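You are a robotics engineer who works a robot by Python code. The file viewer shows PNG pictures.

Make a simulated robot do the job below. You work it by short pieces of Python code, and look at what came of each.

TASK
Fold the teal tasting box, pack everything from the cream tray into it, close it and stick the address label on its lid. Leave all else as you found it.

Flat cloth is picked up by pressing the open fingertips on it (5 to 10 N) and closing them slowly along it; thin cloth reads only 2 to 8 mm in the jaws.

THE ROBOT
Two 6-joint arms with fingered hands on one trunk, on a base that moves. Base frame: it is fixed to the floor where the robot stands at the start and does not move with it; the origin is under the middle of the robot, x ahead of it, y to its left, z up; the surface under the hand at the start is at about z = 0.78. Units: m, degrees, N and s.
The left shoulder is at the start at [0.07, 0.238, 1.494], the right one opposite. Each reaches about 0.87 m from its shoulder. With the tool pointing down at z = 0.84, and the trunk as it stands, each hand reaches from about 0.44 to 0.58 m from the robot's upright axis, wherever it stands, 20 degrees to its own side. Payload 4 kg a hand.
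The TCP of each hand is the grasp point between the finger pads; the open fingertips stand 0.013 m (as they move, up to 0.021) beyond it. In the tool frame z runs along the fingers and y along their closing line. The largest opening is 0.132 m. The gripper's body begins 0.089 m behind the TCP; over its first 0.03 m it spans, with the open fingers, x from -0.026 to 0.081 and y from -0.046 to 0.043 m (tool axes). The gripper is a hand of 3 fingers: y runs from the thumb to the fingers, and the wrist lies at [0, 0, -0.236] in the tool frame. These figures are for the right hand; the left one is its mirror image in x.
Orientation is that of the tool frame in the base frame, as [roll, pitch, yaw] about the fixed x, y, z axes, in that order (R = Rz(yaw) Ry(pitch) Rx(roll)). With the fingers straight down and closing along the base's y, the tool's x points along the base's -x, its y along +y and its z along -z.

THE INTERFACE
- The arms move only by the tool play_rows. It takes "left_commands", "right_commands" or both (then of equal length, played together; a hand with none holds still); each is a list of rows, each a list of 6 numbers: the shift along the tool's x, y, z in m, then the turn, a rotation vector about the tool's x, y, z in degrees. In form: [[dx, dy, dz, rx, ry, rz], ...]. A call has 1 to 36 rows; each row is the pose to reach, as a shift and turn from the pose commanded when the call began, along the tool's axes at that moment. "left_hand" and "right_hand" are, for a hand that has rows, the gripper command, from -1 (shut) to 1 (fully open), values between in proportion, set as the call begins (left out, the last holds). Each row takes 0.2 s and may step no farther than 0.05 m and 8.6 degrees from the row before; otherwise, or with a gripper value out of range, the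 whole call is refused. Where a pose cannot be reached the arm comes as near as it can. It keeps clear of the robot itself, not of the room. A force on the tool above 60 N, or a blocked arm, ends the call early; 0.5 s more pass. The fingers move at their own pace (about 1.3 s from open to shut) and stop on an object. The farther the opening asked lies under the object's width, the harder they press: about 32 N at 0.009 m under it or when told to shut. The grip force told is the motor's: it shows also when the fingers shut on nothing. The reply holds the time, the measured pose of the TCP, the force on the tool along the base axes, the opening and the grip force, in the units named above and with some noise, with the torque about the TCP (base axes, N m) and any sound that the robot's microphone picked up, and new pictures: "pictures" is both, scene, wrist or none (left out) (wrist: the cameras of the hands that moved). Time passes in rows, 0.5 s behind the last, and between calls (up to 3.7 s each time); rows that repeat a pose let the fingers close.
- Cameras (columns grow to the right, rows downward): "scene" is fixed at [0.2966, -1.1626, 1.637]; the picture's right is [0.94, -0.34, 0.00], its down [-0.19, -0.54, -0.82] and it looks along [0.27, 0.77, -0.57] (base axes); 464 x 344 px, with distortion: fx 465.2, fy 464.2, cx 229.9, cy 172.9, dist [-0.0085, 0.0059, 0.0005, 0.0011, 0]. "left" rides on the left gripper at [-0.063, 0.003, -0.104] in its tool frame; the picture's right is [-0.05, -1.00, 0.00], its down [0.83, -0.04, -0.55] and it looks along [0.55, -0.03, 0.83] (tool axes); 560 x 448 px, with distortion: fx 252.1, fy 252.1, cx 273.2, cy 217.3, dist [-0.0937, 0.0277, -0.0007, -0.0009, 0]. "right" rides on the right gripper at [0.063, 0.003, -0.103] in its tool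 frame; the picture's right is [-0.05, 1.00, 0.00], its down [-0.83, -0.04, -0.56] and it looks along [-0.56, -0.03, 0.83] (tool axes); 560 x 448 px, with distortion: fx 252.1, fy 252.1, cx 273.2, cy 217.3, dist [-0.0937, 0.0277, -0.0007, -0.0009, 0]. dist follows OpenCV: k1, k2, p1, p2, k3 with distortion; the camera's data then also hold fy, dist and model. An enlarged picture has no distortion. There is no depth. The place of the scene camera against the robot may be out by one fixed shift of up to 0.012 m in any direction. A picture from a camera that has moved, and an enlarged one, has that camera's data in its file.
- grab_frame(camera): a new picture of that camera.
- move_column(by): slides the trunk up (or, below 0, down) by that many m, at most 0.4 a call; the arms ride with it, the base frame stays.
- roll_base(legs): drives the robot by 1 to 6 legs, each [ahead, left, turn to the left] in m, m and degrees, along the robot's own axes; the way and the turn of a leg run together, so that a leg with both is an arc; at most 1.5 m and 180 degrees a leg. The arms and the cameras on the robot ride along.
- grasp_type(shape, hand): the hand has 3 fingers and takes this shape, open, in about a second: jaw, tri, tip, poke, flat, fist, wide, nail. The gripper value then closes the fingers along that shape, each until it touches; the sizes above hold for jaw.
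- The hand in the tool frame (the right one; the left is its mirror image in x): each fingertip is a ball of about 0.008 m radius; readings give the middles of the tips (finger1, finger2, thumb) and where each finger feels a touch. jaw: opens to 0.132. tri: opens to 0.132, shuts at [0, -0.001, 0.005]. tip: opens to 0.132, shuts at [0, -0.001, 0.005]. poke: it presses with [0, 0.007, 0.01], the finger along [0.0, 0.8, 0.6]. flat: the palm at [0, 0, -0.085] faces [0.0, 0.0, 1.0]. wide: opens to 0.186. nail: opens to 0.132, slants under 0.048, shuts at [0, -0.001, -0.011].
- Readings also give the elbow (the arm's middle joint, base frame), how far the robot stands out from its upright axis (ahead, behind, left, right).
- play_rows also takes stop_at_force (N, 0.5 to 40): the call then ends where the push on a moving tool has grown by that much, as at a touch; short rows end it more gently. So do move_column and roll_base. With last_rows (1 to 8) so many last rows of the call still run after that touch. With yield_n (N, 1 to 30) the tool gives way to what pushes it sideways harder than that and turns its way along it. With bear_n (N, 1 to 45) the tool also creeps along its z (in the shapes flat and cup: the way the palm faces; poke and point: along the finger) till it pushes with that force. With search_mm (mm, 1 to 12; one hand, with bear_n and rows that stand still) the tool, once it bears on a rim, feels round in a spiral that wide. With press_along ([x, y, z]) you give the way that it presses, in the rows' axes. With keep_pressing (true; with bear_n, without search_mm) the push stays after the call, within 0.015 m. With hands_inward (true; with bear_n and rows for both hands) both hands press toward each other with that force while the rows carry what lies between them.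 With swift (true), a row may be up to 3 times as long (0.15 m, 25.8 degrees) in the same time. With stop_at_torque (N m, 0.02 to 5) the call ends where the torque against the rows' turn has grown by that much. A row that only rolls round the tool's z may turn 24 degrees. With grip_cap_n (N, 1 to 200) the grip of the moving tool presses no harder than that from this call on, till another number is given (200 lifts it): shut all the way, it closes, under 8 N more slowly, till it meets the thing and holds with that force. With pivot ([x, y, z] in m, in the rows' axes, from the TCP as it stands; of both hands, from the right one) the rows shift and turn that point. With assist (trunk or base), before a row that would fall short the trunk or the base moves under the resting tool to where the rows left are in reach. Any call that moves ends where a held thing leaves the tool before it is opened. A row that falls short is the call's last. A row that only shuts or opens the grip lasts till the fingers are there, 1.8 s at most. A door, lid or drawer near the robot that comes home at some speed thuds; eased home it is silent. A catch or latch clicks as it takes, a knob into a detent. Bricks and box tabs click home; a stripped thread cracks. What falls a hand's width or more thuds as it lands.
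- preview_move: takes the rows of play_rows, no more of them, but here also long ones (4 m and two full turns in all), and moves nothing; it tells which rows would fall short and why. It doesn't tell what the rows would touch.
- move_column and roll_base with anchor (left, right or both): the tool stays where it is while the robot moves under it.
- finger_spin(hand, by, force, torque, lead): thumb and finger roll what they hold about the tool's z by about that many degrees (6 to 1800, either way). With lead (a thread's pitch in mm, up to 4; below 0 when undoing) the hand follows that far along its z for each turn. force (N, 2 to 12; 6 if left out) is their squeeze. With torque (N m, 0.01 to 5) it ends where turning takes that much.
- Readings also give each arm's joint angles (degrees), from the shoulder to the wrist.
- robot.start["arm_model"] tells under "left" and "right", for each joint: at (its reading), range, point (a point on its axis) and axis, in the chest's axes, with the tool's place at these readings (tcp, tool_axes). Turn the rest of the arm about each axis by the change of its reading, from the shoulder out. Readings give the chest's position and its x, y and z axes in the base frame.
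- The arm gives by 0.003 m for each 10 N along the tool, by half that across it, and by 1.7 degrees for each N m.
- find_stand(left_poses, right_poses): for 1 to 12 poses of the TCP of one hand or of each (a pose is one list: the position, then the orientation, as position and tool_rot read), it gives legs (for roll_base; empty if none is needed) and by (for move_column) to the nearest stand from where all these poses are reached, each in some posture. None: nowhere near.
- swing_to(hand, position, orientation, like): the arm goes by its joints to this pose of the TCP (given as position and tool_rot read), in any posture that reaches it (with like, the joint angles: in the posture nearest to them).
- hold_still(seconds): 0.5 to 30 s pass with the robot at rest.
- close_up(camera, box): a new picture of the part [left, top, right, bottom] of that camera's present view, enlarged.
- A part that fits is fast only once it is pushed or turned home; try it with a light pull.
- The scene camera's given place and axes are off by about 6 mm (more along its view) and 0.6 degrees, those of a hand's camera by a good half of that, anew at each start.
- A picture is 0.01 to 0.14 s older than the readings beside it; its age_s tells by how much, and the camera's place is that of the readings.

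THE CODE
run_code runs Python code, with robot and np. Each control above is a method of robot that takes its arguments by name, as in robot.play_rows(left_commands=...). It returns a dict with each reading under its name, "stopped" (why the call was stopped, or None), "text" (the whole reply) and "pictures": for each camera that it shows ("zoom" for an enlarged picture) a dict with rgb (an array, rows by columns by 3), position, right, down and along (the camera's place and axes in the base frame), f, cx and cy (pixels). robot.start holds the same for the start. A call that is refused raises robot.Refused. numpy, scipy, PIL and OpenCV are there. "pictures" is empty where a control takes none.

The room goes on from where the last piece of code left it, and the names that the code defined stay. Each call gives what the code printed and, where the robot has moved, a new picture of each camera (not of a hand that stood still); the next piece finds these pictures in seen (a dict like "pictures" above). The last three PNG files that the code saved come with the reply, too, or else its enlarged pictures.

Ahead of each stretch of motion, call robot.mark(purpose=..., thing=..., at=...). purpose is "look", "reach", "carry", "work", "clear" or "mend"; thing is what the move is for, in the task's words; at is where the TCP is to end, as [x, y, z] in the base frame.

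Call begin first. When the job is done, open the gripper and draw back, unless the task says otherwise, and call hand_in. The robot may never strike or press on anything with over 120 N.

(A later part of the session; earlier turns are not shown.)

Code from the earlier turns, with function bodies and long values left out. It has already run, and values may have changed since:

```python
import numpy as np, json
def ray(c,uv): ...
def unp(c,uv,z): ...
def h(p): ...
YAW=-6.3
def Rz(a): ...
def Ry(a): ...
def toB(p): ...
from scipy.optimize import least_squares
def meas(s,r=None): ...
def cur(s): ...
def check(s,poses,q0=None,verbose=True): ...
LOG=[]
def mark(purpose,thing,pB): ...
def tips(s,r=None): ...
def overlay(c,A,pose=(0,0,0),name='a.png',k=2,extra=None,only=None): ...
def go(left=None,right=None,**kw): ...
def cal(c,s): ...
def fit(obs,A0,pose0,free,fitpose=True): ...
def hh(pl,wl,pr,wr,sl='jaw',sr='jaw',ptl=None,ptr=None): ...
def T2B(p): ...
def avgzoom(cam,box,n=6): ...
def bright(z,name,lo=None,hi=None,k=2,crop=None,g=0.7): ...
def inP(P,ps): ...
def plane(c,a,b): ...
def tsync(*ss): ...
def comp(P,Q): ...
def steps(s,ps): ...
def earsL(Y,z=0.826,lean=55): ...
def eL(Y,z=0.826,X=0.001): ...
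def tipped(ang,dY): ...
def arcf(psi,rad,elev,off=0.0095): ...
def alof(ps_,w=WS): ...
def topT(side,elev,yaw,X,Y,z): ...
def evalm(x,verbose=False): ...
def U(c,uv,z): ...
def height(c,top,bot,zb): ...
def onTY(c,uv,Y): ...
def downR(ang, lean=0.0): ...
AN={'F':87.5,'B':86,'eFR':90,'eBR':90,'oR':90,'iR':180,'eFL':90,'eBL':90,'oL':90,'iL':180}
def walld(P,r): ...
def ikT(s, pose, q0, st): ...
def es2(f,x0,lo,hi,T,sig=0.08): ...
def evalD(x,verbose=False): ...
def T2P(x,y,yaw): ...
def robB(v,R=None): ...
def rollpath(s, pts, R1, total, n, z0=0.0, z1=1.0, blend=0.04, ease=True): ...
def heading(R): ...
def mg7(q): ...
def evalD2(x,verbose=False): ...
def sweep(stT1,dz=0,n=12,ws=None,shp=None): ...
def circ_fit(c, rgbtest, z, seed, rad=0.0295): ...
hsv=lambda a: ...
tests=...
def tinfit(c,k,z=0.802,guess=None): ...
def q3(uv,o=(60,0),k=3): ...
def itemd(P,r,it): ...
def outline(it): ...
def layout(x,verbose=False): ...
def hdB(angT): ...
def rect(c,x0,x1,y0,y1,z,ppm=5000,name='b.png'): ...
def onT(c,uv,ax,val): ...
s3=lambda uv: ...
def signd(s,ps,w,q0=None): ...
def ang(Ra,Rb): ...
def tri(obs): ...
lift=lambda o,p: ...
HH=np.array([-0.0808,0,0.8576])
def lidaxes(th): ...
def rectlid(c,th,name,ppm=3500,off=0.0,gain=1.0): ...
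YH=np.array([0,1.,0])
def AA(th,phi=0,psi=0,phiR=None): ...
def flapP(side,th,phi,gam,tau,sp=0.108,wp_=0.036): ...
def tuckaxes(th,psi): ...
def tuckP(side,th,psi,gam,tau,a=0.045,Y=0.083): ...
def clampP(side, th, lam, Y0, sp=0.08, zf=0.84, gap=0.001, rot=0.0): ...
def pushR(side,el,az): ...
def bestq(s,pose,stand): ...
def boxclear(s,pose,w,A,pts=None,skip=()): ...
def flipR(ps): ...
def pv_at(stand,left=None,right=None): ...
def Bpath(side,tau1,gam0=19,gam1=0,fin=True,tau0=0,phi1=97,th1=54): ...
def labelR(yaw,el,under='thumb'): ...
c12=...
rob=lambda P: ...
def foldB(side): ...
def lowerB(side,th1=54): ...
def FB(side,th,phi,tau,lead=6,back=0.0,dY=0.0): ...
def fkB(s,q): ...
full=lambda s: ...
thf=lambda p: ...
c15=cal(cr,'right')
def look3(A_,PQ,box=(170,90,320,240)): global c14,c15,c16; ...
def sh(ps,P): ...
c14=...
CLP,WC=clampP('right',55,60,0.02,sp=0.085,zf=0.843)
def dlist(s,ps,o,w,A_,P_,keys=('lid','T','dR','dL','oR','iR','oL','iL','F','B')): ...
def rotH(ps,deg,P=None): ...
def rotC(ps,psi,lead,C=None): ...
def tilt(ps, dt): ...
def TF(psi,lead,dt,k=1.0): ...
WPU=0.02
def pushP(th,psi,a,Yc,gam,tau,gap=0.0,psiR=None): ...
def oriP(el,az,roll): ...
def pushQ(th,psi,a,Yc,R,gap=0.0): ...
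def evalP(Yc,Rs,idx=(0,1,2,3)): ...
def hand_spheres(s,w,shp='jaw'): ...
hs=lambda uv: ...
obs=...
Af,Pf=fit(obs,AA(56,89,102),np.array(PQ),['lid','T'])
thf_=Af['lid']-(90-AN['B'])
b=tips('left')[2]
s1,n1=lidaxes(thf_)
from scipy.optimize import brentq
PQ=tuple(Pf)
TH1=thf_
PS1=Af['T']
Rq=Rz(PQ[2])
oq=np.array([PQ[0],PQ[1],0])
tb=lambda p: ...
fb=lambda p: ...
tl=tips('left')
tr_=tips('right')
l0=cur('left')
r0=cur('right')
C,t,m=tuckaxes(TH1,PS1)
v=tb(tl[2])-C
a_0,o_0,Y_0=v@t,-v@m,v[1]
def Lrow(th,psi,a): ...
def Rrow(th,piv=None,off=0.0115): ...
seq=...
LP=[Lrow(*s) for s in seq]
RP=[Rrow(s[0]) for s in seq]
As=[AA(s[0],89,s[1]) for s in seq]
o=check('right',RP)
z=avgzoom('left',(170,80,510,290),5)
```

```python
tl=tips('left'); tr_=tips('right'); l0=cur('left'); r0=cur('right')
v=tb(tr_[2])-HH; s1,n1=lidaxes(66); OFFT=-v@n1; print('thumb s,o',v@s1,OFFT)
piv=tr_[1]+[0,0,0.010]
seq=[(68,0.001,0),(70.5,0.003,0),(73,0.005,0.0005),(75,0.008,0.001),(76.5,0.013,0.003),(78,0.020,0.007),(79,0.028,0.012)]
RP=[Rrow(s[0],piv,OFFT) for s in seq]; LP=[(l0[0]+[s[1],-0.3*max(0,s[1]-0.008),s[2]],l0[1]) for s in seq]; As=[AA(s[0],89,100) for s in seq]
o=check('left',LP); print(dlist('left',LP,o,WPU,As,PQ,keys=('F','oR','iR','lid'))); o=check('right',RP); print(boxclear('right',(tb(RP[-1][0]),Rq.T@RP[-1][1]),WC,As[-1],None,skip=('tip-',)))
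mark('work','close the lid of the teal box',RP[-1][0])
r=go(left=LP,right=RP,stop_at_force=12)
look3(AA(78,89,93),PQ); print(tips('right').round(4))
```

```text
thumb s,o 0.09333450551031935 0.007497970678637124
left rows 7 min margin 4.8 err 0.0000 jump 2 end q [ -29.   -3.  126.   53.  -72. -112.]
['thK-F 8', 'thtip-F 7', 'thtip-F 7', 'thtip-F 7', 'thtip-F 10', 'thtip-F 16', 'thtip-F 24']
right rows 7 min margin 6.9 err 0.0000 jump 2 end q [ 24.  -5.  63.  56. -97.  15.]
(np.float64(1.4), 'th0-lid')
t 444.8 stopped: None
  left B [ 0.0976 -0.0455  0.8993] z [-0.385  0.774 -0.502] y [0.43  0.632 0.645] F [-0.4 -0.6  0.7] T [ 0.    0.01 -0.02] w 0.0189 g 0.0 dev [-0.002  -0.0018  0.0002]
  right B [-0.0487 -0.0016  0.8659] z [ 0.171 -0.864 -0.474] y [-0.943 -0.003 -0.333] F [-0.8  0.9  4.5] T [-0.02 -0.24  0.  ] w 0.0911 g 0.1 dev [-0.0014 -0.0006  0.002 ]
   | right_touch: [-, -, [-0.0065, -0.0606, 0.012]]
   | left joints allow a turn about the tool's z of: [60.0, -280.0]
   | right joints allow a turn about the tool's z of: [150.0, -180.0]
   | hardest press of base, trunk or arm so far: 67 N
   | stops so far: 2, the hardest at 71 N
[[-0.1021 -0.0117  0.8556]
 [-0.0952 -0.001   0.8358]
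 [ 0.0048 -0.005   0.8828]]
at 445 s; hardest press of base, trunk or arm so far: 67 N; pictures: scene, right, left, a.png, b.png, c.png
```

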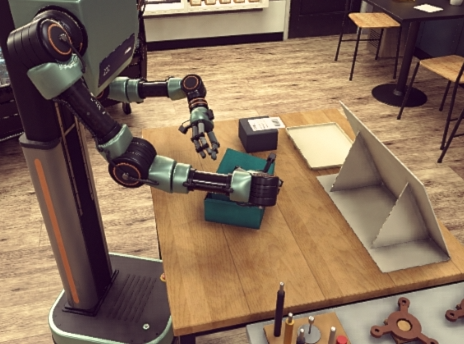

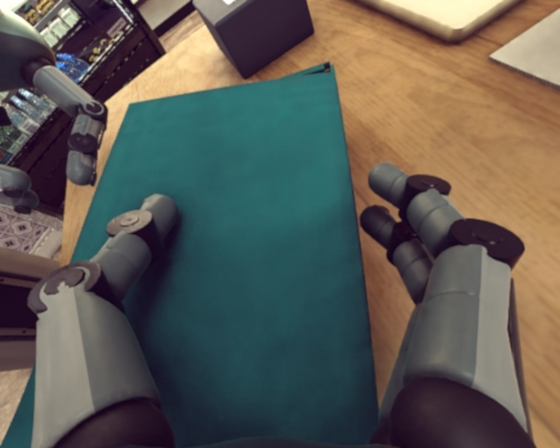

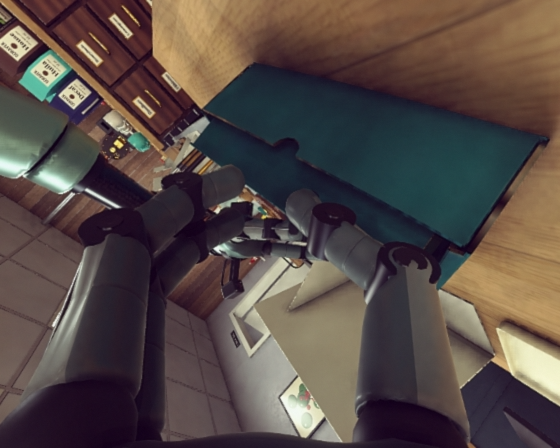

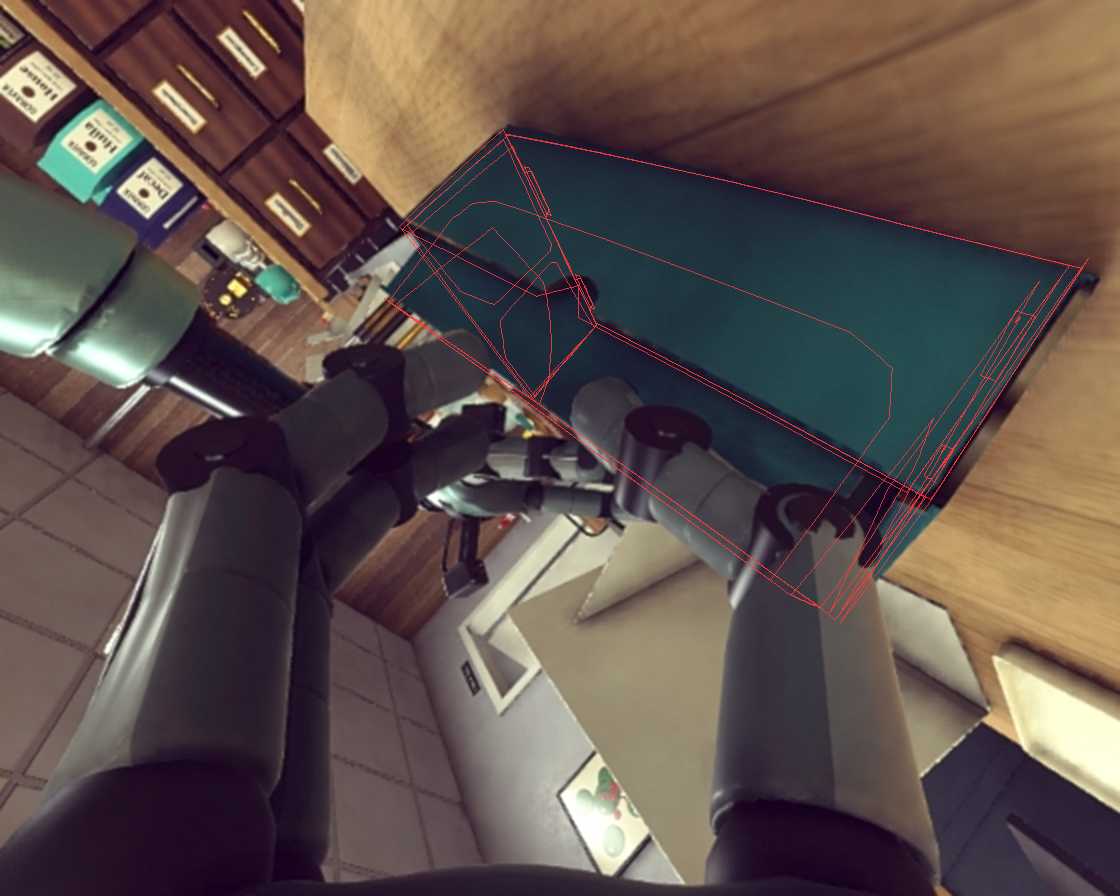

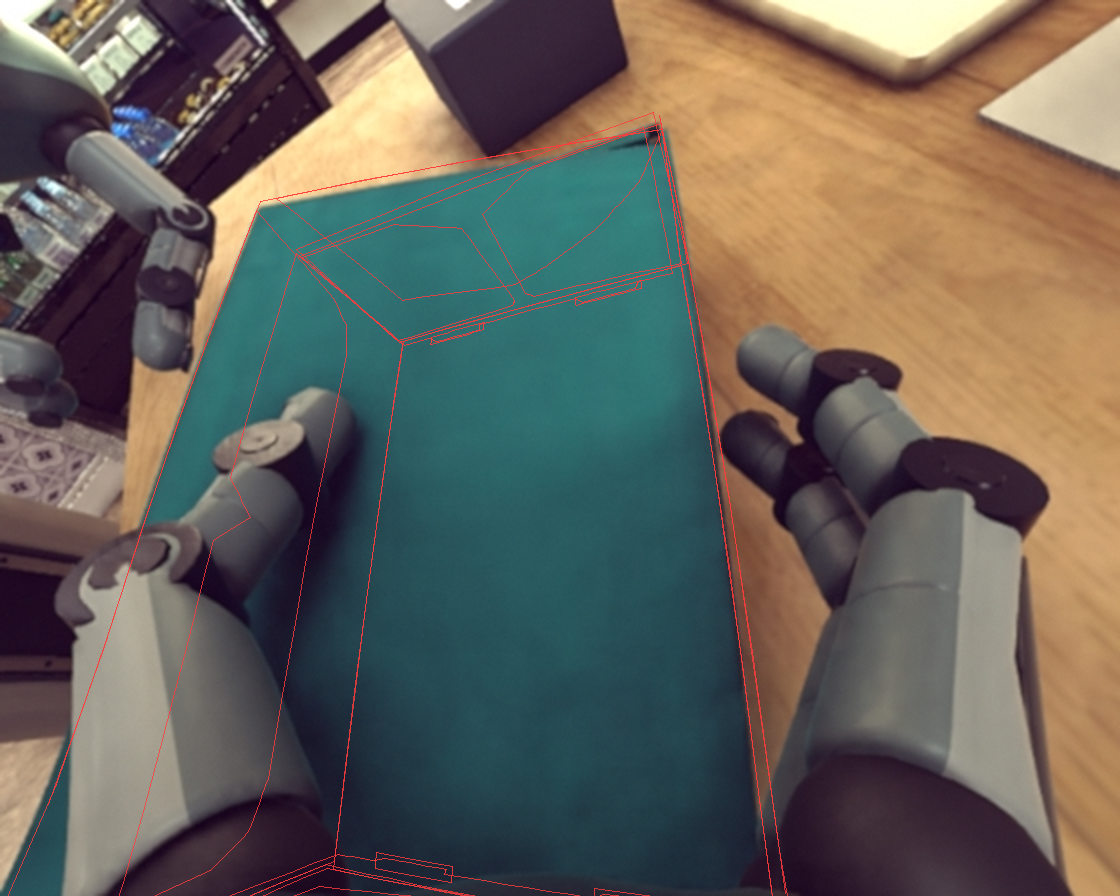

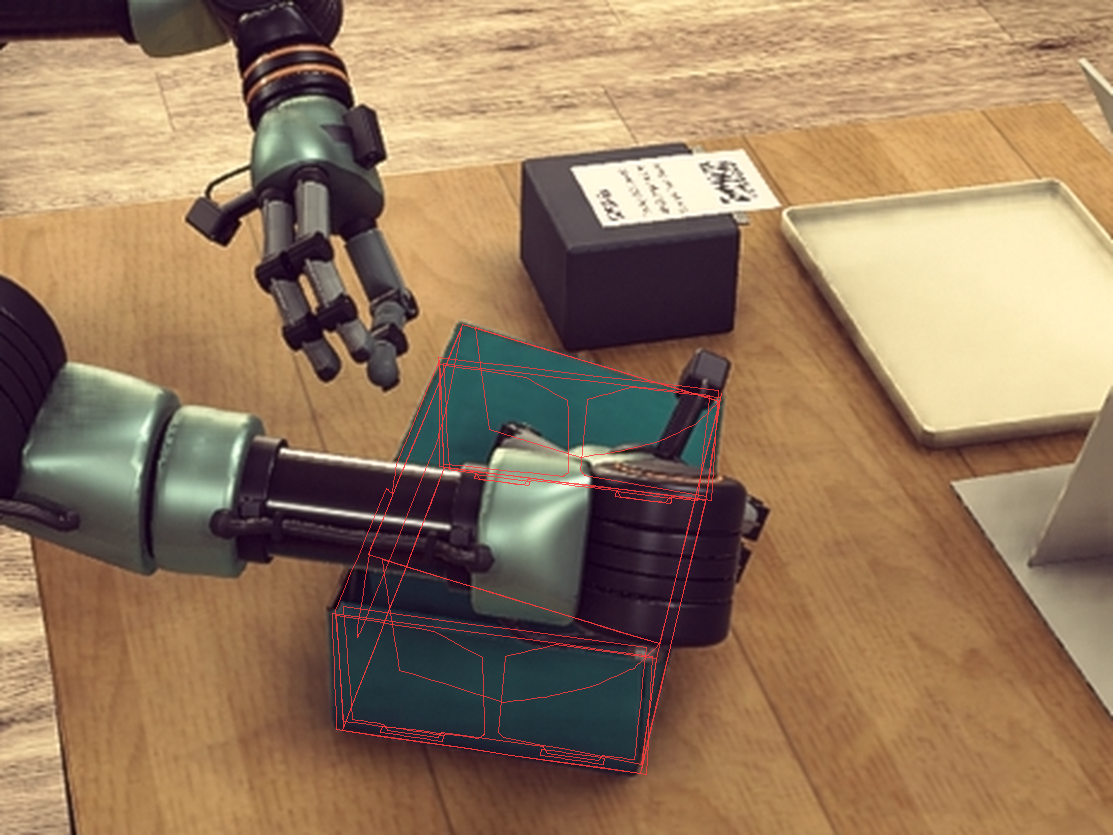

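```python
tr_=tips('right'); r0=cur('right'); v=tb(tr_[2])-HH; s1,n1=lidaxes(78); OFFT=-v@n1; print('thumb s,o',v@s1,OFFT)
piv=fb(HH+[-0.004,0,0.0])
RP=[Rrow(t,piv,OFFT) for t in (80,83,86,88,89.5,91)]; o=check('right',RP); print(boxclear('right',(tb(RP[-1][0]),Rq.T@RP[-1][1]),WC,AA(91,89,85),None,skip=('tip-',)))
mark('work','press the lid of the teal box home',RP[-1][0])
r=go(right=RP,stop_at_force=10)
look3(AA(90,89,85),PQ); print(tips('right').round(4))
```

```text
thumb s,o 0.09514509413122176 0.005560017093293128
right rows 6 min margin 5.2 err 0.0000 jump 2 end q [ 18.  -5.  70.  55. -92.   6.]
(np.float64(-0.2), 'th0-lid')
t 446.3 stopped: stopped in row 5 (right hand): the force on the tool changed by as much as was asked; the commanded pose now lies on the row's line, as far along as the tool got
  left B [ 0.0973 -0.0455  0.899 ] z [-0.385  0.774 -0.502] y [0.43  0.632 0.645] F [-0.6  0.4 -0.5] T [ 0.01 -0.02 -0.01] w 0.0189 g 0.0 dev [-0.0024 -0.0019 -0.0001]
  right B [-0.0483 -0.0013  0.8638] z [ 0.115 -0.863 -0.491] y [-0.978 -0.01  -0.211] F [-0.1  0.3  2.1] T [-0.02 -0.08 -0.03] w 0.0919 g 0.1 dev [0. 0. 0.]
   | right_touch: [-, -, [-0.0062, -0.0593, 0.0123]]
   | right joints allow a turn about the tool's z of: [160.0, -180.0]
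   | hardest press of base, trunk or arm so far: 67 N
   | stops so far: 2, the hardest at 71 N
   | stopped in row 5 (right hand): the force on the tool changed by as much as was asked; the commanded pose now lies on the row's line, as far along as the tool got
[[-0.1025 -0.0118  0.8604]
 [-0.0983 -0.0011  0.8399]
 [ 0.0056 -0.0045  0.873 ]]
at 446 s; hardest press of base, trunk or arm so far: 67 N; pictures: scene, right, a.png, b.png, c.png
```

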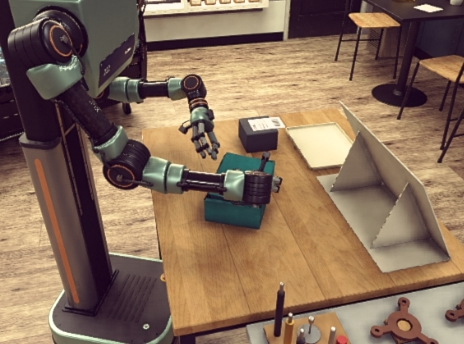

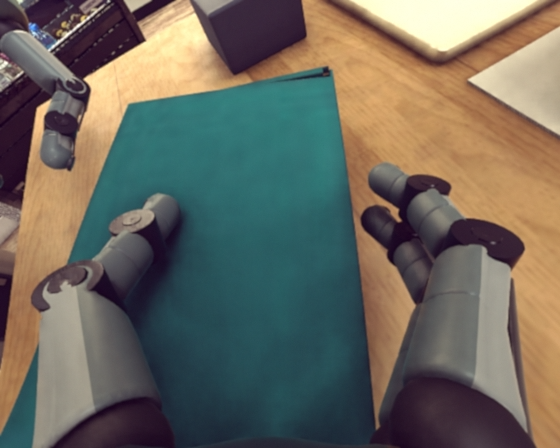

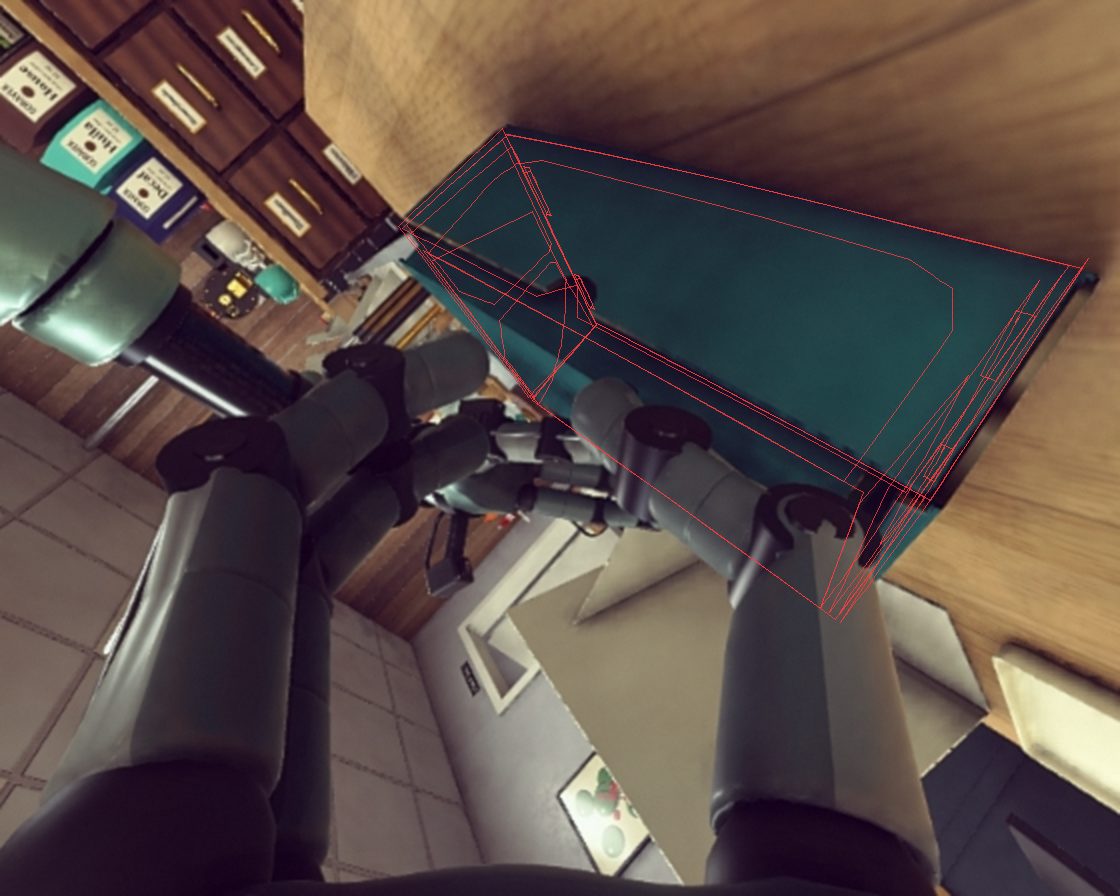

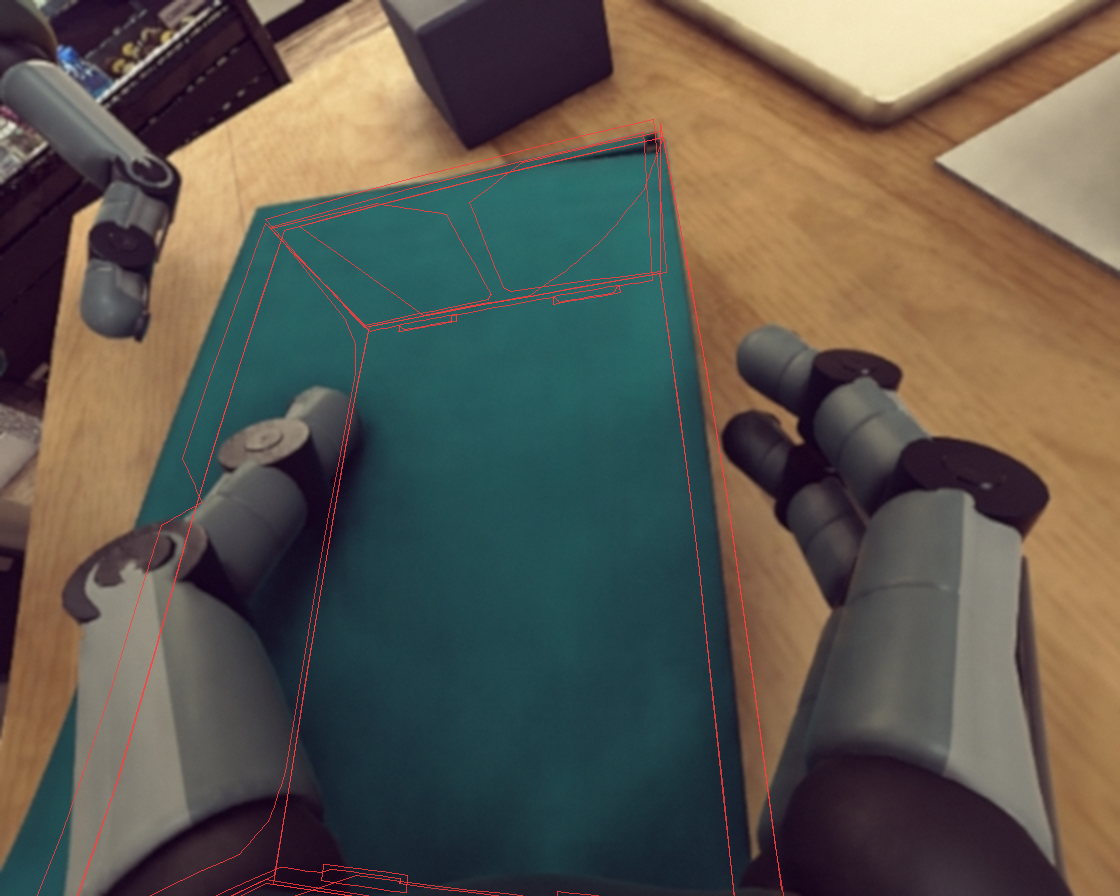

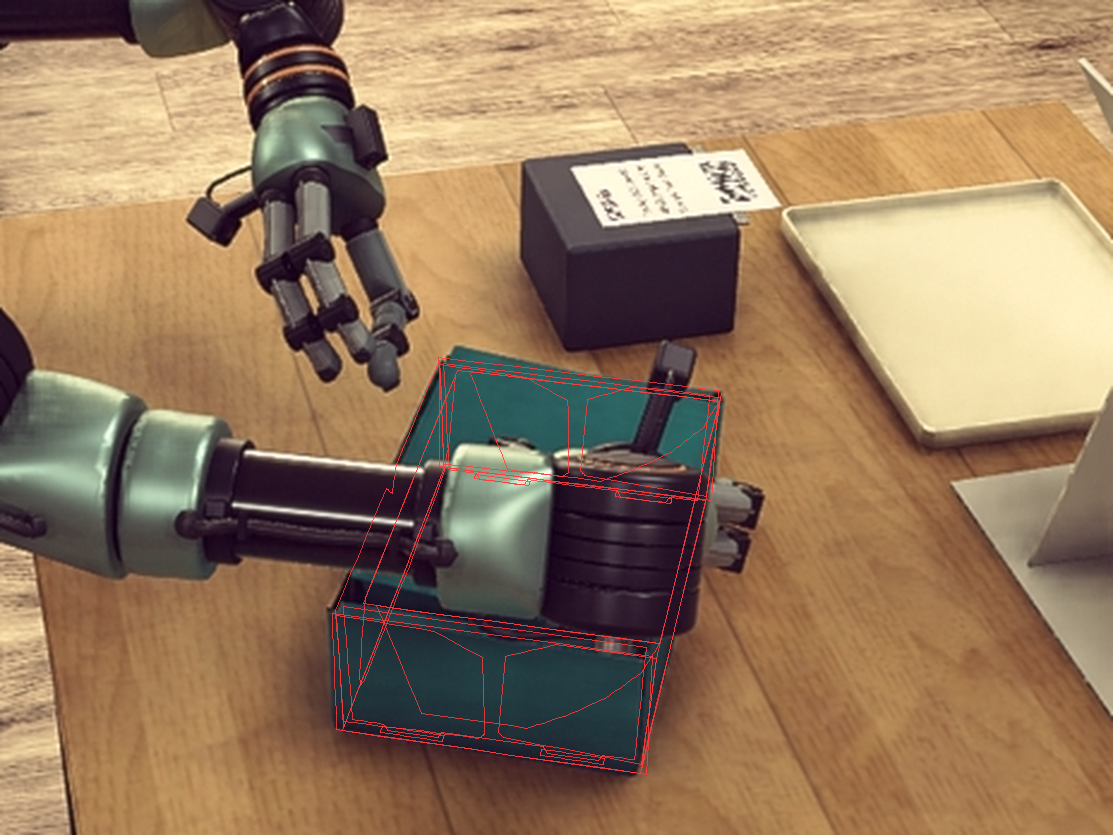

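```python
for nm,seed in (('red',(165,80)),('orange',(245,118)),('green',(180,138))):
    P=circ_fit(c12,tests[nm],0.803,seed); Pb=T2B(np.c_[P,np.full(len(P),0.803)])[:,:2]
    s=least_squares(lambda x:np.linalg.norm(Pb-x[:2],axis=1)-x[2],np.r_[Pb.mean(0),0.028],loss='soft_l1',f_scale=0.0003); print(nm,s.x.round(4),'extent',Pb.min(0).round(4),Pb.max(0).round(4))
print('carton',[toB(unp(c12,h(uv),0.801)[0]).round(4) for uv in ((203,132),(305,140),(240,324),(312,330))])
print('front top inner',[toB(unp(c12,h(uv),0.857)[0]).round(4) for uv in ((200,95),(450,121))])
z=avgzoom('left',(180,60,540,300),5); bright(z,'a.png',lo=np.array([8,10,14]),hi=np.array([70,120,125]),k=2.4)
z2=avgzoom('scene',(195,140,280,235),5); bright(z2,'b.png',lo=np.array([10,10,14]),hi=np.array([150,170,170]),k=2.6)
z3=avgzoom('right',(90,40,370,250),5); bright(z3,'c.png',lo=np.array([10,10,14]),hi=np.array([150,170,170]),k=2.2)
```

```text
red [ 0.0399 -0.0257  0.0282] extent [ 0.0117 -0.0536] [0.0684 0.0029]
orange [-0.0011 -0.0754  0.0265] extent [-0.0279 -0.1016] [ 0.0264 -0.0491]
green [-0.0282 -0.0229  0.027 ] extent [-0.0552 -0.0503] [-0.0009  0.0043]
carton [array([0.0561, 0.0676, 0.801 ]), array([0.0572, 0.0124, 0.801 ]), array([-0.0536,  0.0676,  0.801 ]), array([-0.0529,  0.0204,  0.801 ])]
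front top inner [array([0.0752, 0.0326, 0.857 ]), array([ 0.0756, -0.0738,  0.857 ])]
at 446 s; hardest press of base, trunk or arm so far: 67 N; pictures: a.png, b.png, c.png
```

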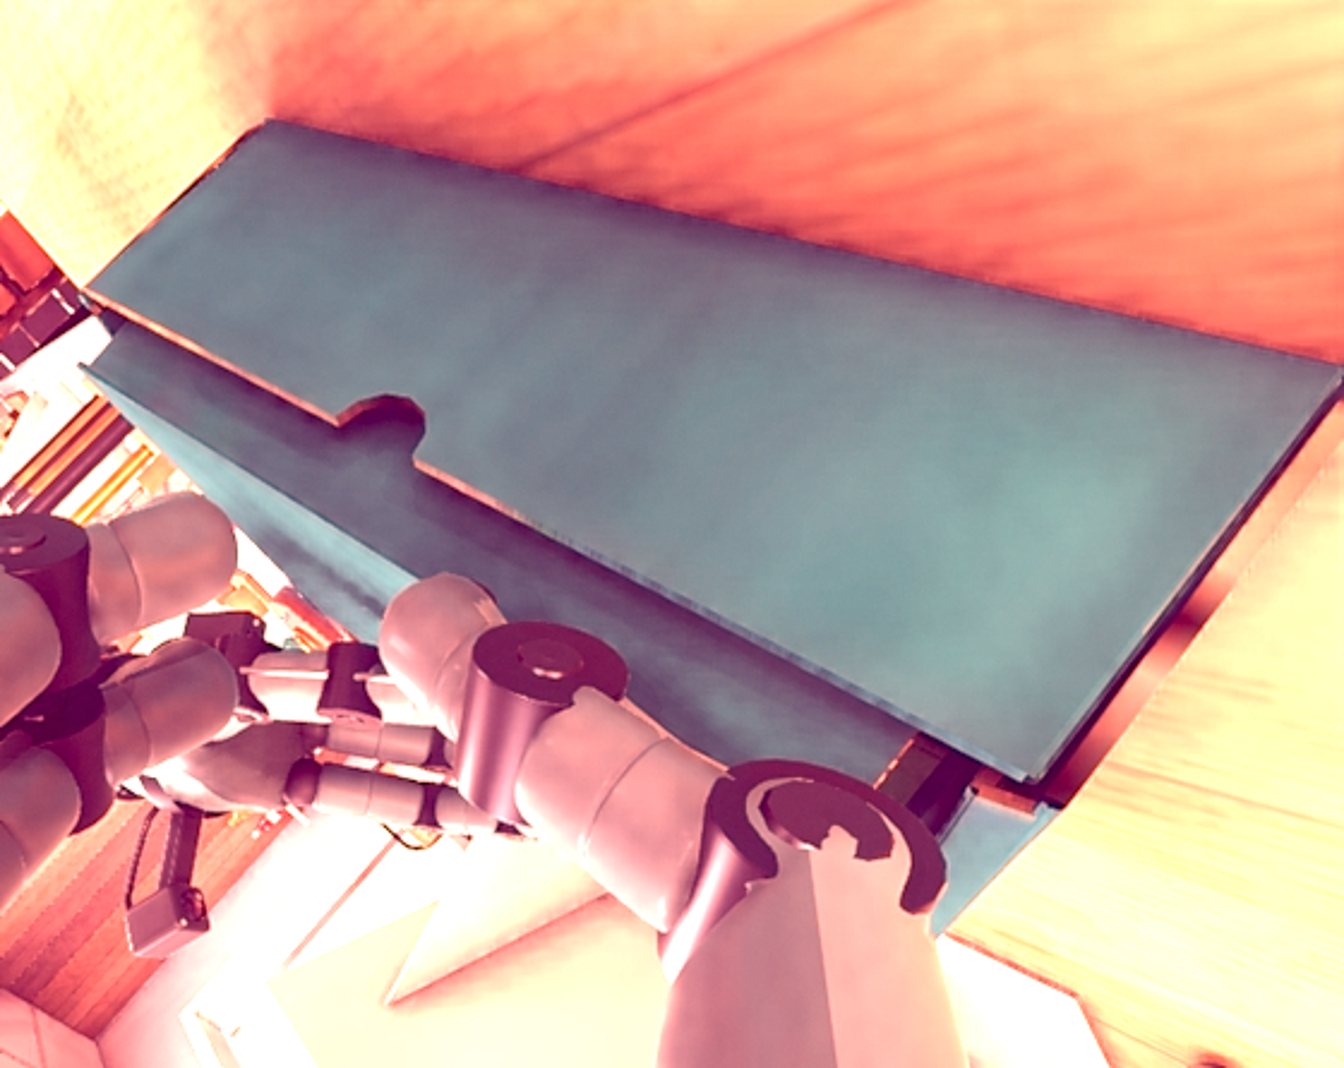

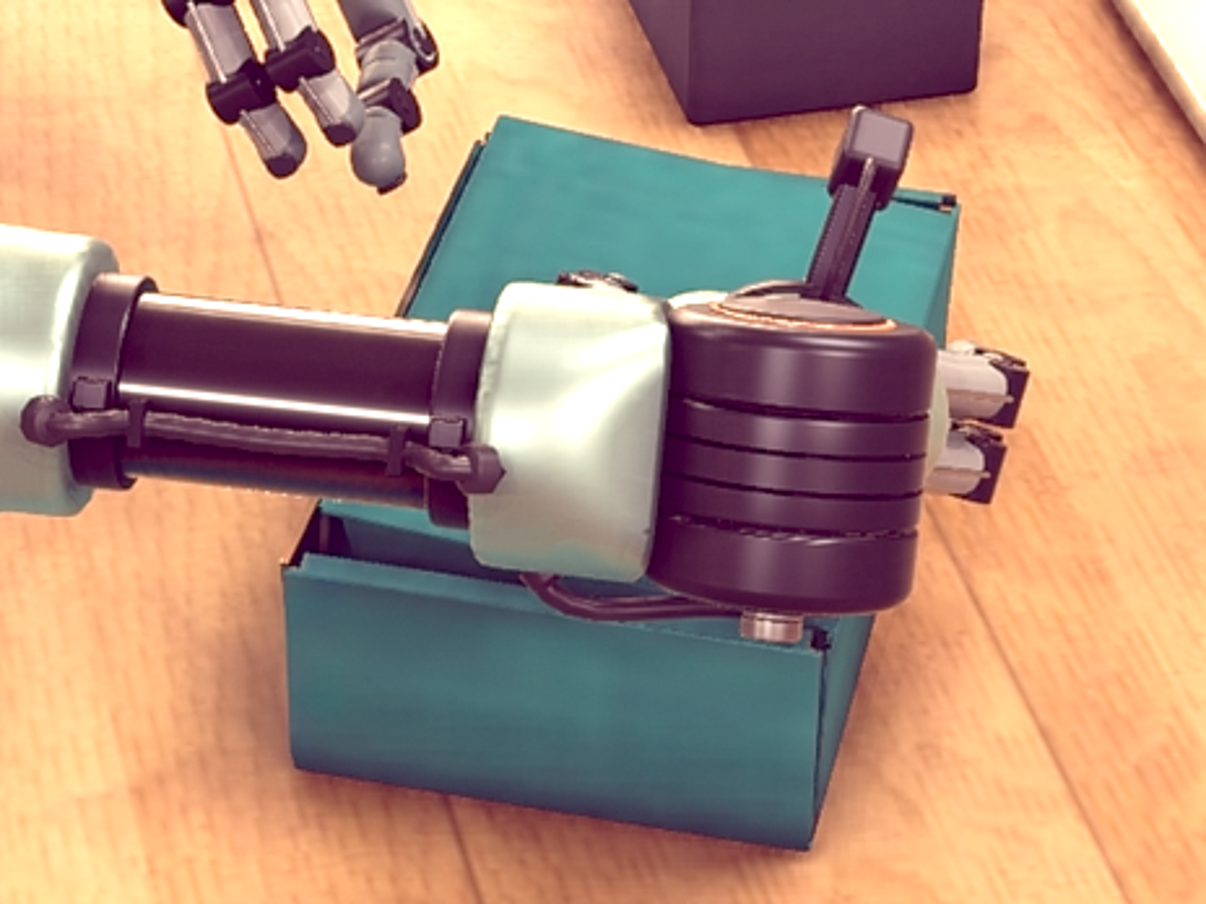

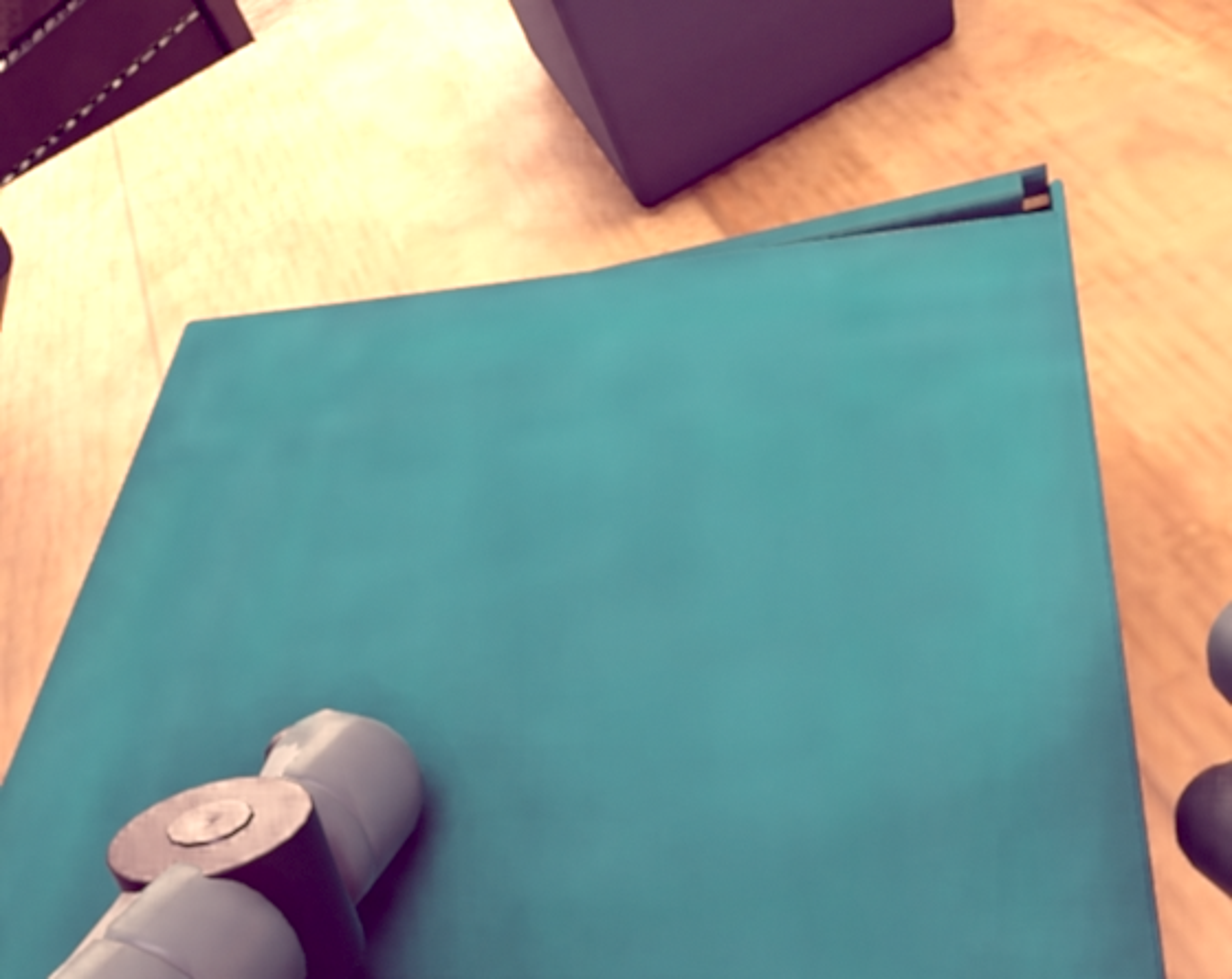

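```python
zl=cal(z,'left'); zs=cal(z2,'scene'); zr=cal(z3,'right')
def RY(c,uv,k): return toB(c['position']),Rz(YAW).T@ray(c,((uv[0]+.5)/k-.5,(uv[1]+.5)/k-.5))[0]
def tri2(*rs):
    p=tri([(o,o+d) for o,d in rs]); return tb(p).round(4),[round(np.linalg.norm(np.cross(p-o,d))*1000,1) for o,d in rs]
def onYq(r,Y): o,d=r; o=tb(o); d=Rq.T@d; return (o+d*(Y-o[1])/d[1]).round(4)
def onXq(r,X): o,d=r; o=tb(o); d=Rq.T@d; return (o+d*(X-o[0])/d[0]).round(4)
print('lid front -Y',tri2(RY(zs,(500,118),2.6),RY(zr,(190,322),2.2)),onYq(RY(zs,(500,118),2.6),-0.1095),onYq(RY(zr,(190,322),2.2),-0.1095))
print('lid rear -Y',tri2(RY(zs,(949,210),2.6),RY(zr,(1053,212),2.2)),onYq(RY(zr,(1053,212),2.2),-0.1095))
print('side wall rear top',onYq(RY(zr,(1045,166),2.2),-0.1205),onYq(RY(zr,(600,270),2.2),-0.1205))
print('lid front +Y',onYq(RY(zl,(80,365),2.4),0.1095),'front wall top +Y',onYq(RY(zl,(84,290),2.4),0.116),'bottom',onYq(RY(zl,(268,120),2.4),0.116),'top -Y',onYq(RY(zl,(1028,780),2.4),-0.116))
print('tuck side edge -Y',onYq(RY(zl,(918,735),2.4),-0.103),onYq(RY(zl,(876,785),2.4),-0.103),'+Y',onYq(RY(zl,(125,322),2.4),0.103),onYq(RY(zl,(92,365),2.4),0.103))
print('scene: front wall top corners',onYq(RY(zs,(481,143),2.6),-0.116),onYq(RY(zs,(284,566),2.6),0.118),'bottom',onYq(RY(zs,(296,767),2.6),0.1205),'rear top',onYq(RY(zs,(820,650),2.6),0.1205),onYq(RY(zs,(810,850),2.6),0.1205),'lid front +Y',onYq(RY(zs,(322,508),2.6),0.1095))
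```

```text
lid front -Y (array([ 0.0676, -0.1081,  0.8712]), [np.float64(1.0), np.float64(1.0)]) [ 0.0677 -0.1095  0.8715] [ 0.0694 -0.1095  0.8691]
lid rear -Y (array([-0.0798, -0.1024,  0.8587]), [np.float64(2.1), np.float64(2.1)]) [-0.0798 -0.1095  0.8511]
side wall rear top [-0.0796 -0.1205  0.8516] [-0.0009 -0.1205  0.8528]
lid front +Y [0.0703 0.1095 0.8691] front wall top +Y [0.0812 0.116  0.8538] bottom [0.0797 0.116  0.7806] top -Y [-0.0332 -0.116   0.8015]
tuck side edge -Y [ 0.044  -0.103   0.8408] [ 0.0458 -0.103   0.8524] +Y [0.0736 0.103  0.8531] [0.0715 0.103  0.8677]
scene: front wall top corners [ 0.0755 -0.116   0.8567] [0.0808 0.118  0.8594] bottom [0.0787 0.1205 0.7865] rear top [-0.0743  0.1205  0.8573] [-0.0744  0.1205  0.783 ] lid front +Y [0.0714 0.1095 0.8753]
at 446 s; hardest press of base, trunk or arm so far: 67 N; pictures: none, as the robot has not moved
```

```python
def cam_at(t,s='left'):
    rr=min(LOG,key=lambda r:abs(r['time']-t)); p1,R1=meas(s,rr); p0,R0=meas(s); c=dict(c14 if s=='left' else c15); Q=R1@R0.T
    c['position']=p1+Q@(np.array(c['position'])-p0)
    for k in ('right','down','along'): c[k]=Q@np.array(c[k])
    return c,rr['time']
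def cfit(c,uvs,P_,r=0.0277,z=0.803,x0=(0,0)):
    Pw=np.array([toB(unp(c,h(uv),z)[0]) for uv in uvs]); Pb=(Pw-[P_[0],P_[1],0])@Rz(P_[2])
    s=least_squares(lambda x:np.linalg.norm(Pb[:,:2]-x,axis=1)-r,x0); return s.x.round(4),(s.fun*1000).round(1),Pb[:,:2].round(3).tolist()
c,t=cam_at(436.8); P_=(-0.0025,0.0035,0); print(t)
print('orange',cfit(c,[(882,425),(915,480),(975,500),(1016,465),(930,385)],P_,x0=(0,-0.075)))
print('green',cfit(c,[(782,380),(810,430),(855,450),(885,420),(830,352)],P_,x0=(-0.028,-0.023)))
print('red',cfit(c,[(828,312),(852,348),(885,364),(915,363)],P_,x0=(0.04,-0.025)))
c,t=cam_at(440.1); P_=(-0.0062,0.0046,-1.04); print(t)
print('orange',cfit(c,[(827,305),(860,365),(940,389),(993,355)],P_,x0=(0,-0.075)))
c,t=cam_at(434.1); P_=(-0.0035,0.0045,0); print(t)
print('red',cfit(c,[(778,350),(795,378),(820,390),(840,388)],P_,x0=(0.04,-0.025)))
```

```text
436.8
orange (array([-0.0009, -0.0732]), array([0.2, 0.8, 0.4, 0.5, 1. ]), [[-0.014, -0.048], [-0.029, -0.075], [-0.015, -0.097], [0.013, -0.098], [0.022, -0.056]])
green (array([-0.0229, -0.0204]), array([3.6, 1. , 1.5, 3.1, 1.8]), [[-0.033, 0.009], [-0.051, -0.018], [-0.04, -0.044], [-0.01, -0.048], [0.005, -0.01]])
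red (array([ 0.0422, -0.023 ]), array([-0.1,  0.2, -0.1, -0. ]), [[0.024, -0.002], [0.015, -0.019], [0.018, -0.036], [0.027, -0.046]])
440.1
orange (array([ 0.0011, -0.0764]), array([ 0.4,  0.8, -0.6,  1.2]), [[0.003, -0.048], [-0.025, -0.065], [-0.019, -0.095], [0.008, -0.104]])
434.1
red (array([ 0.042 , -0.0223]), array([ 0. ,  0.3, -0.7,  0.5]), [[0.022, -0.003], [0.014, -0.017], [0.018, -0.034], [0.025, -0.045]])
at 446 s; hardest press of base, trunk or arm so far: 67 N; pictures: none, as the robot has not moved
```

```python
for r in LOG:
    for s in ('left','right'):
        if r.get(s+'_shape')=='wide' and r[s+'_width']>0.11:
            print(r['time'],s,'w',r[s+'_width'],'g',r[s+'_finger_force'],'tips',r[s+'_fingertips'],'touch',r.get(s+'_touch'),'rot',r[s+'_tool_rot'],'z',r[s+'_position'][2])
print([ (r['time'],r['stopped']) for r in LOG[-3:]]); print(LOG[-1]['text'][-900:])
```

```text
0001, -0.1019, -0.0157]] touch [[-0.0159, 0.0436, -0.0675], None, [-0.0042, -0.0482, -0.0624]] rot [-167.0, 73.7, 93.4] z 0.81
174.9 left w 0.1858 g 0.0 tips [[-0.012, 0.1042, -0.0141], [0.0118, 0.102, -0.0126], [-0.0002, -0.1027, -0.0161]] touch [[-0.0147, 0.037, -0.0719], None, [-0.0025, -0.0929, -0.0181]] rot [-166.9, 73.5, 93.6] z 0.812
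175.8 left w 0.1858 g 0.1 tips [[-0.0124, 0.1026, -0.0133], [0.0118, 0.102, -0.0126], [-0.0002, -0.1027, -0.0161]] touch [[-0.0143, 0.037, -0.072], None, [-0.0033, -0.0933, -0.0187]] rot [-167.0, 73.5, 93.2] z 0.8125
178.7 left w 0.1747 g 9.1 tips [[-0.0117, 0.0968, -0.0093], [0.0127, 0.0885, -0.0037], [0.0005, -0.0985, -0.0138]] touch [[-0.0154, 0.0374, -0.0706], [0.01, 0.0804, -0.0087], [-0.0034, -0.0917, -0.0122]] rot [-166.8, 73.5, 93.4] z 0.8107
181.6 left w 0.1639 g 16.4 tips [[-0.0123, 0.0877, -0.0038], [0.0124, 0.0822, 0.0009], [0.0005, -0.0913, -0.0084]] touch [[-0.0131, 0.0802, -0.0121], [0.0102, 0.0751, -0.004], [-0.0005, -0.0858, -0.0058]] rot [-163.5, 73.4, 97.1] z 0.8112
182.9 left w 0.1642 g 8.3 tips [[-0.0119, 0.0891, -0.0048], [0.0123, 0.0811, 0.0004], [0.0005, -0.0913, -0.0084]] touch [[-0.0141, 0.08, -0.0116], [0.0102, 0.0753, -0.0046], [-0.0006, -0.086, -0.0039]] rot [-168.5, 73.4, 92.2] z 0.8123
183.8 left w 0.1638 g 7.7 tips [[-0.0123, 0.0882, -0.0027], [0.0122, 0.0792, 0.0007], [0.0005, -0.0913, -0.0084]] touch [[-0.015, 0.0364, -0.0703], [0.0096, 0.0739, -0.0035], [-0.001, -0.0858, -0.0039]] rot [-169.6, 73.4, 91.2] z 0.8141
186.8 left w 0.1847 g 0.1 tips [[-0.0124, 0.101, -0.0115], [0.0123, 0.1008, -0.0128], [0.0004, -0.1011, -0.0157]] touch [[-0.014, 0.0908, -0.0176], None, [-0.0039, -0.0357, -0.0711]] rot [160.3, 73.3, 63.6] z 0.8151
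188.2 left w 0.1788 g 4.9 tips [[-0.0119, 0.0998, -0.0119], [0.0121, 0.0922, -0.0058], [0.0006, -0.0975, -0.0124]] touch [[-0.0141, 0.0865, -0.0172], [0.0089, 0.0836, -0.009], [-0.0023, -0.0355, -0.0697]] rot [160.1, 73.3, 63.4] z 0.8156
189.8 left w 0.1692 g 4.6 tips [[-0.0123, 0.0939, -0.0075], [0.0121, 0.0883, -0.0037], [0.0002, -0.0941, -0.0092]] touch [[-0.0112, 0.0474, -0.0624], [0.0098, 0.0801, -0.0082], [-0.0036, -0.0359, -0.07]] rot [159.9, 73.4, 63.4] z 0.8159
191.8 left w 0.1638 g 11.4 tips [[-0.0123, 0.0874, -0.0041], [0.0123, 0.0834, -0.0011], [-0.0006, -0.0931, -0.0071]] touch [[-0.0125, 0.079, -0.012], [0.0105, 0.0769, -0.0066], [-0.0024, -0.0849, -0.0127]] rot [159.7, 73.3, 63.2] z 0.8146
194.0 left w 0.1859 g 0.1 tips [[-0.012, 0.1044, -0.0138], [0.0113, 0.1031, -0.0131], [-0.0002, -0.1011, -0.0151]] touch [[-0.013, 0.0445, -0.061], None, [-0.0043, -0.0397, -0.0682]] rot [-177.3, 74.2, 85.1] z 0.8191
197.1 left w 0.1732 g 4.7 tips [[-0.0129, 0.0942, -0.0072], [0.012, 0.0919, -0.0068], [0.0011, -0.0927, -0.0085]] touch [[-0.011, 0.0509, -0.0578], None, [-0.0029, -0.0837, -0.0096]] rot [-177.4, 74.1, 85.0] z 0.819
198.6 left w 0.1661 g 7.6 tips [[-0.0119, 0.0897, -0.0055], [0.0116, 0.0891, -0.0049], [0.0001, -0.0904, -0.0061]] touch [[-0.0124, 0.083, -0.0056], [0.0107, 0.0839, -0.002], [-0.0024, -0.0815, -0.0093]] rot [-177.4, 74.1, 84.8] z 0.819
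200.7 left w 0.1563 g 15.0 tips [[-0.0125, 0.0833, -0.0007], [0.0115, 0.0817, -0.0006], [-0.0002, -0.084, -0.0013]] touch [[-0.0119, 0.0772, -0.0019], [0.0107, 0.0758, 0.0013], [-0.0003, -0.0757, -0.0064]] rot [-177.9, 73.9, 85.0] z 0.8199
201.8 left w 0.1637 g 4.9 tips [[-0.0125, 0.0858, -0.003], [0.0126, 0.0844, -0.003], [-0.0002, -0.0856, -0.0037]] touch [None, [0.01, 0.0421, -0.0652], [-0.0009, -0.036, -0.0678]] rot [-177.2, 74.0, 85.3] z 0.8189
204.0 left w 0.1617 g 1.5 tips [[-0.0125, 0.088, -0.0033], [0.0119, 0.0857, -0.0029], [0.0003, -0.0877, -0.0037]] touch [[-0.0118, 0.0793, -0.0053], [0.0117, 0.0788, -0.0008], [-0.0012, -0.0791, -0.0091]] rot [-177.2, 74.0, 85.2] z 0.8188
207.3 left w 0.1607 g 1.3 tips [[-0.0117, 0.089, -0.0036], [0.0123, 0.0887, -0.0019], [-0.0002, -0.0882, -0.0054]] touch [[-0.0099, 0.0485, -0.06], [0.011, 0.0805, -0.0001], [-0.001, -0.0805, -0.0111]] rot [-177.6, 74.2, 85.0] z 0.8189
208.6 left w 0.1595 g 0.6 tips [[-0.0124, 0.089, -0.0049], [0.0123, 0.0887, -0.0019], [-0.0008, -0.0882, -0.0037]] touch [[-0.0119, 0.0813, -0.0079], [0.0107, 0.0804, -0.0019], [-0.0024, -0.0785, -0.0094]] rot [-177.7, 74.2, 84.9] z 0.8208
210.7 left w 0.1539 g 29.6 tips [[-0.0116, 0.0845, -0.0026], [0.0124, 0.0839, -0.0012], [-0.0005, -0.0826, -0.0012]] touch [[-0.0122, 0.0779, -0.0066], [0.0114, 0.0787, 0.0004], [-0.0005, -0.0753, -0.0064]] rot [-177.4, 74.0, 85.1] z 0.8193
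213.4 left w 0.1547 g 2.0 tips [[-0.0117, 0.0847, -0.0024], [0.0124, 0.0839, -0.0012], [0.0005, -0.0869, -0.0028]] touch [[-0.0114, 0.0774, -0.0044], [0.0106, 0.0767, 0.0011], [0.0009, -0.0772, -0.0072]] rot [-177.9, 74.2, 84.9] z 0.8189
214.9 left w 0.1587 g 0.8 tips [[-0.0127, 0.0861, -0.0023], [0.0123, 0.085, -0.0014], [0.0002, -0.0867, -0.0037]] touch None rot [-177.4, 74.0, 85.5] z 0.8194
216.2 left w 0.1555 g 0.5 tips [[-0.0127, 0.0861, -0.0023], [0.0123, 0.085, -0.0014], [0.0002, -0.0867, -0.0037]] touch [None, None, [-0.0009, -0.0782, -0.0089]] rot [-177.4, 73.9, 85.5] z 0.8192
217.6 left w 0.1574 g 0.7 tips [[-0.0117, 0.0866, -0.0031], [0.0118, 0.085, -0.0018], [0.0002, -0.0873, -0.0035]] touch [None, [0.0109, 0.0773, -0.0002], [-0.0008, -0.0782, -0.0101]] rot [-177.2, 74.1, 85.5] z 0.8184
220.0 left w 0.1477 g 2.4 tips [[-0.0119, 0.0829, -0.0005], [0.0118, 0.0807, 0.0008], [0.0, -0.0814, 0.0002]] touch [[-0.0125, 0.078, 0.0026], [0.0116, 0.0756, 0.0044], [0.0004, -0.0745, -0.0075]] rot [-177.4, 74.0, 84.9] z 0.8186
222.4 left w 0.1491 g 3.5 tips [[-0.0119, 0.0829, -0.0005], [0.0118, 0.0807, 0.0008], [0.0, -0.0814, 0.0002]] touch [[-0.0118, 0.0762, 0.0031], [0.0111, 0.0754, 0.0045], [-0.0009, -0.0717, -0.0164]] rot [-177.3, 74.1, 85.2] z 0.8182
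226.2 left w 0.1476 g 0.6 tips [[-0.0119, 0.0829, -0.0005], [0.0118, 0.0807, 0.0008], [0.0002, -0.0827, -0.0005]] touch [[-0.0117, 0.0764, 0.0031], [0.0111, 0.0753, 0.0044], [-0.0009, -0.0719, -0.0091]] rot [-177.6, 74.1, 85.3] z 0.8195
227.2 left w 0.1477 g 0.0 tips [[-0.0119, 0.0829, -0.0005], [0.0118, 0.0807, 0.0008], [0.0002, -0.0827, -0.0005]] touch [[-0.0127, 0.0764, 0.0034], [0.0113, 0.0744, 0.0044], [-0.0009, -0.0727, -0.0088]] rot [-177.6, 74.1, 85.3] z 0.82
228.8 left w 0.1485 g 0.9 tips [[-0.0119, 0.0837, -0.0006], [0.0127, 0.0812, 0.0005], [0.0002, -0.0827, -0.0005]] touch [[-0.012, 0.0783, 0.0025], [0.012, 0.0764, 0.0047], [-0.0013, -0.0729, -0.0088]] rot [-177.1, 74.1, 85.9] z 0.8181
230.6 left w 0.1482 g 0.5 tips [[-0.0119, 0.0837, -0.0006], [0.0127, 0.0812, 0.0005], [0.0002, -0.0827, -0.0005]] touch [[-0.012, 0.0775, 0.0032], [0.0109, 0.0753, 0.0045], [-0.0007, -0.0729, -0.0103]] rot [-176.9, 74.0, 86.4] z 0.8192
235.4 left w 0.1511 g 0.1 tips [[-0.012, 0.0833, 0.0001], [0.012, 0.0838, 0.0005], [0.0001, -0.0841, -0.0009]] touch None rot [-124.8, 0.0, -175.7] z 0.9741
[(442.6, None), (444.8, None), (446.3, "stopped in row 5 (right hand): the force on the tool changed by as much as was asked; the commanded pose now lies on the row's line, as far along as the tool got")]
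06, 0.06, -0.03]
right_width: 0.0919
right_finger_force: 0.1
right_shape: jaw
right_fingertips: [[0.012, 0.0538, 0.0045], [-0.0115, 0.0539, 0.0058], [-0.0001, -0.0546, 0.0044]]
right_touch: [-, -, [-0.0062, -0.0593, 0.0123]]
right_joint angles: [20.4, -5.0, 0.0, 69.0, 55.7, -94.8, 10.5]
right_elbow: [0.3742, -0.2051, 1.0126]
right joints allow a turn about the tool's z of: [160.0, -180.0]
trunk travel left (down, up): [-0.749, 0.191]
robot x, y, heading: [0.2998, 0.0842, -30.8]
stands out: [0.579, 0.266, 0.295, 0.297]
chest position: [0.3027, 0.0837, 1.3023]
chest axes: [[0.8576, -0.5143, -0.0015], [0.5143, 0.8576, 0.0], [0.0013, -0.0008, 1.0]]
hardest press of base, trunk or arm so far: 67 N
stops so far: 2, the hardest at 71 N
stopped in row 5 (right hand): the force on the tool changed by as much as was asked; the commanded pose now lies on the row's line, as far along as the tool got
at 446 s; hardest press of base, trunk or arm so far: 67 N; pictures: none, as the robot has not moved
```

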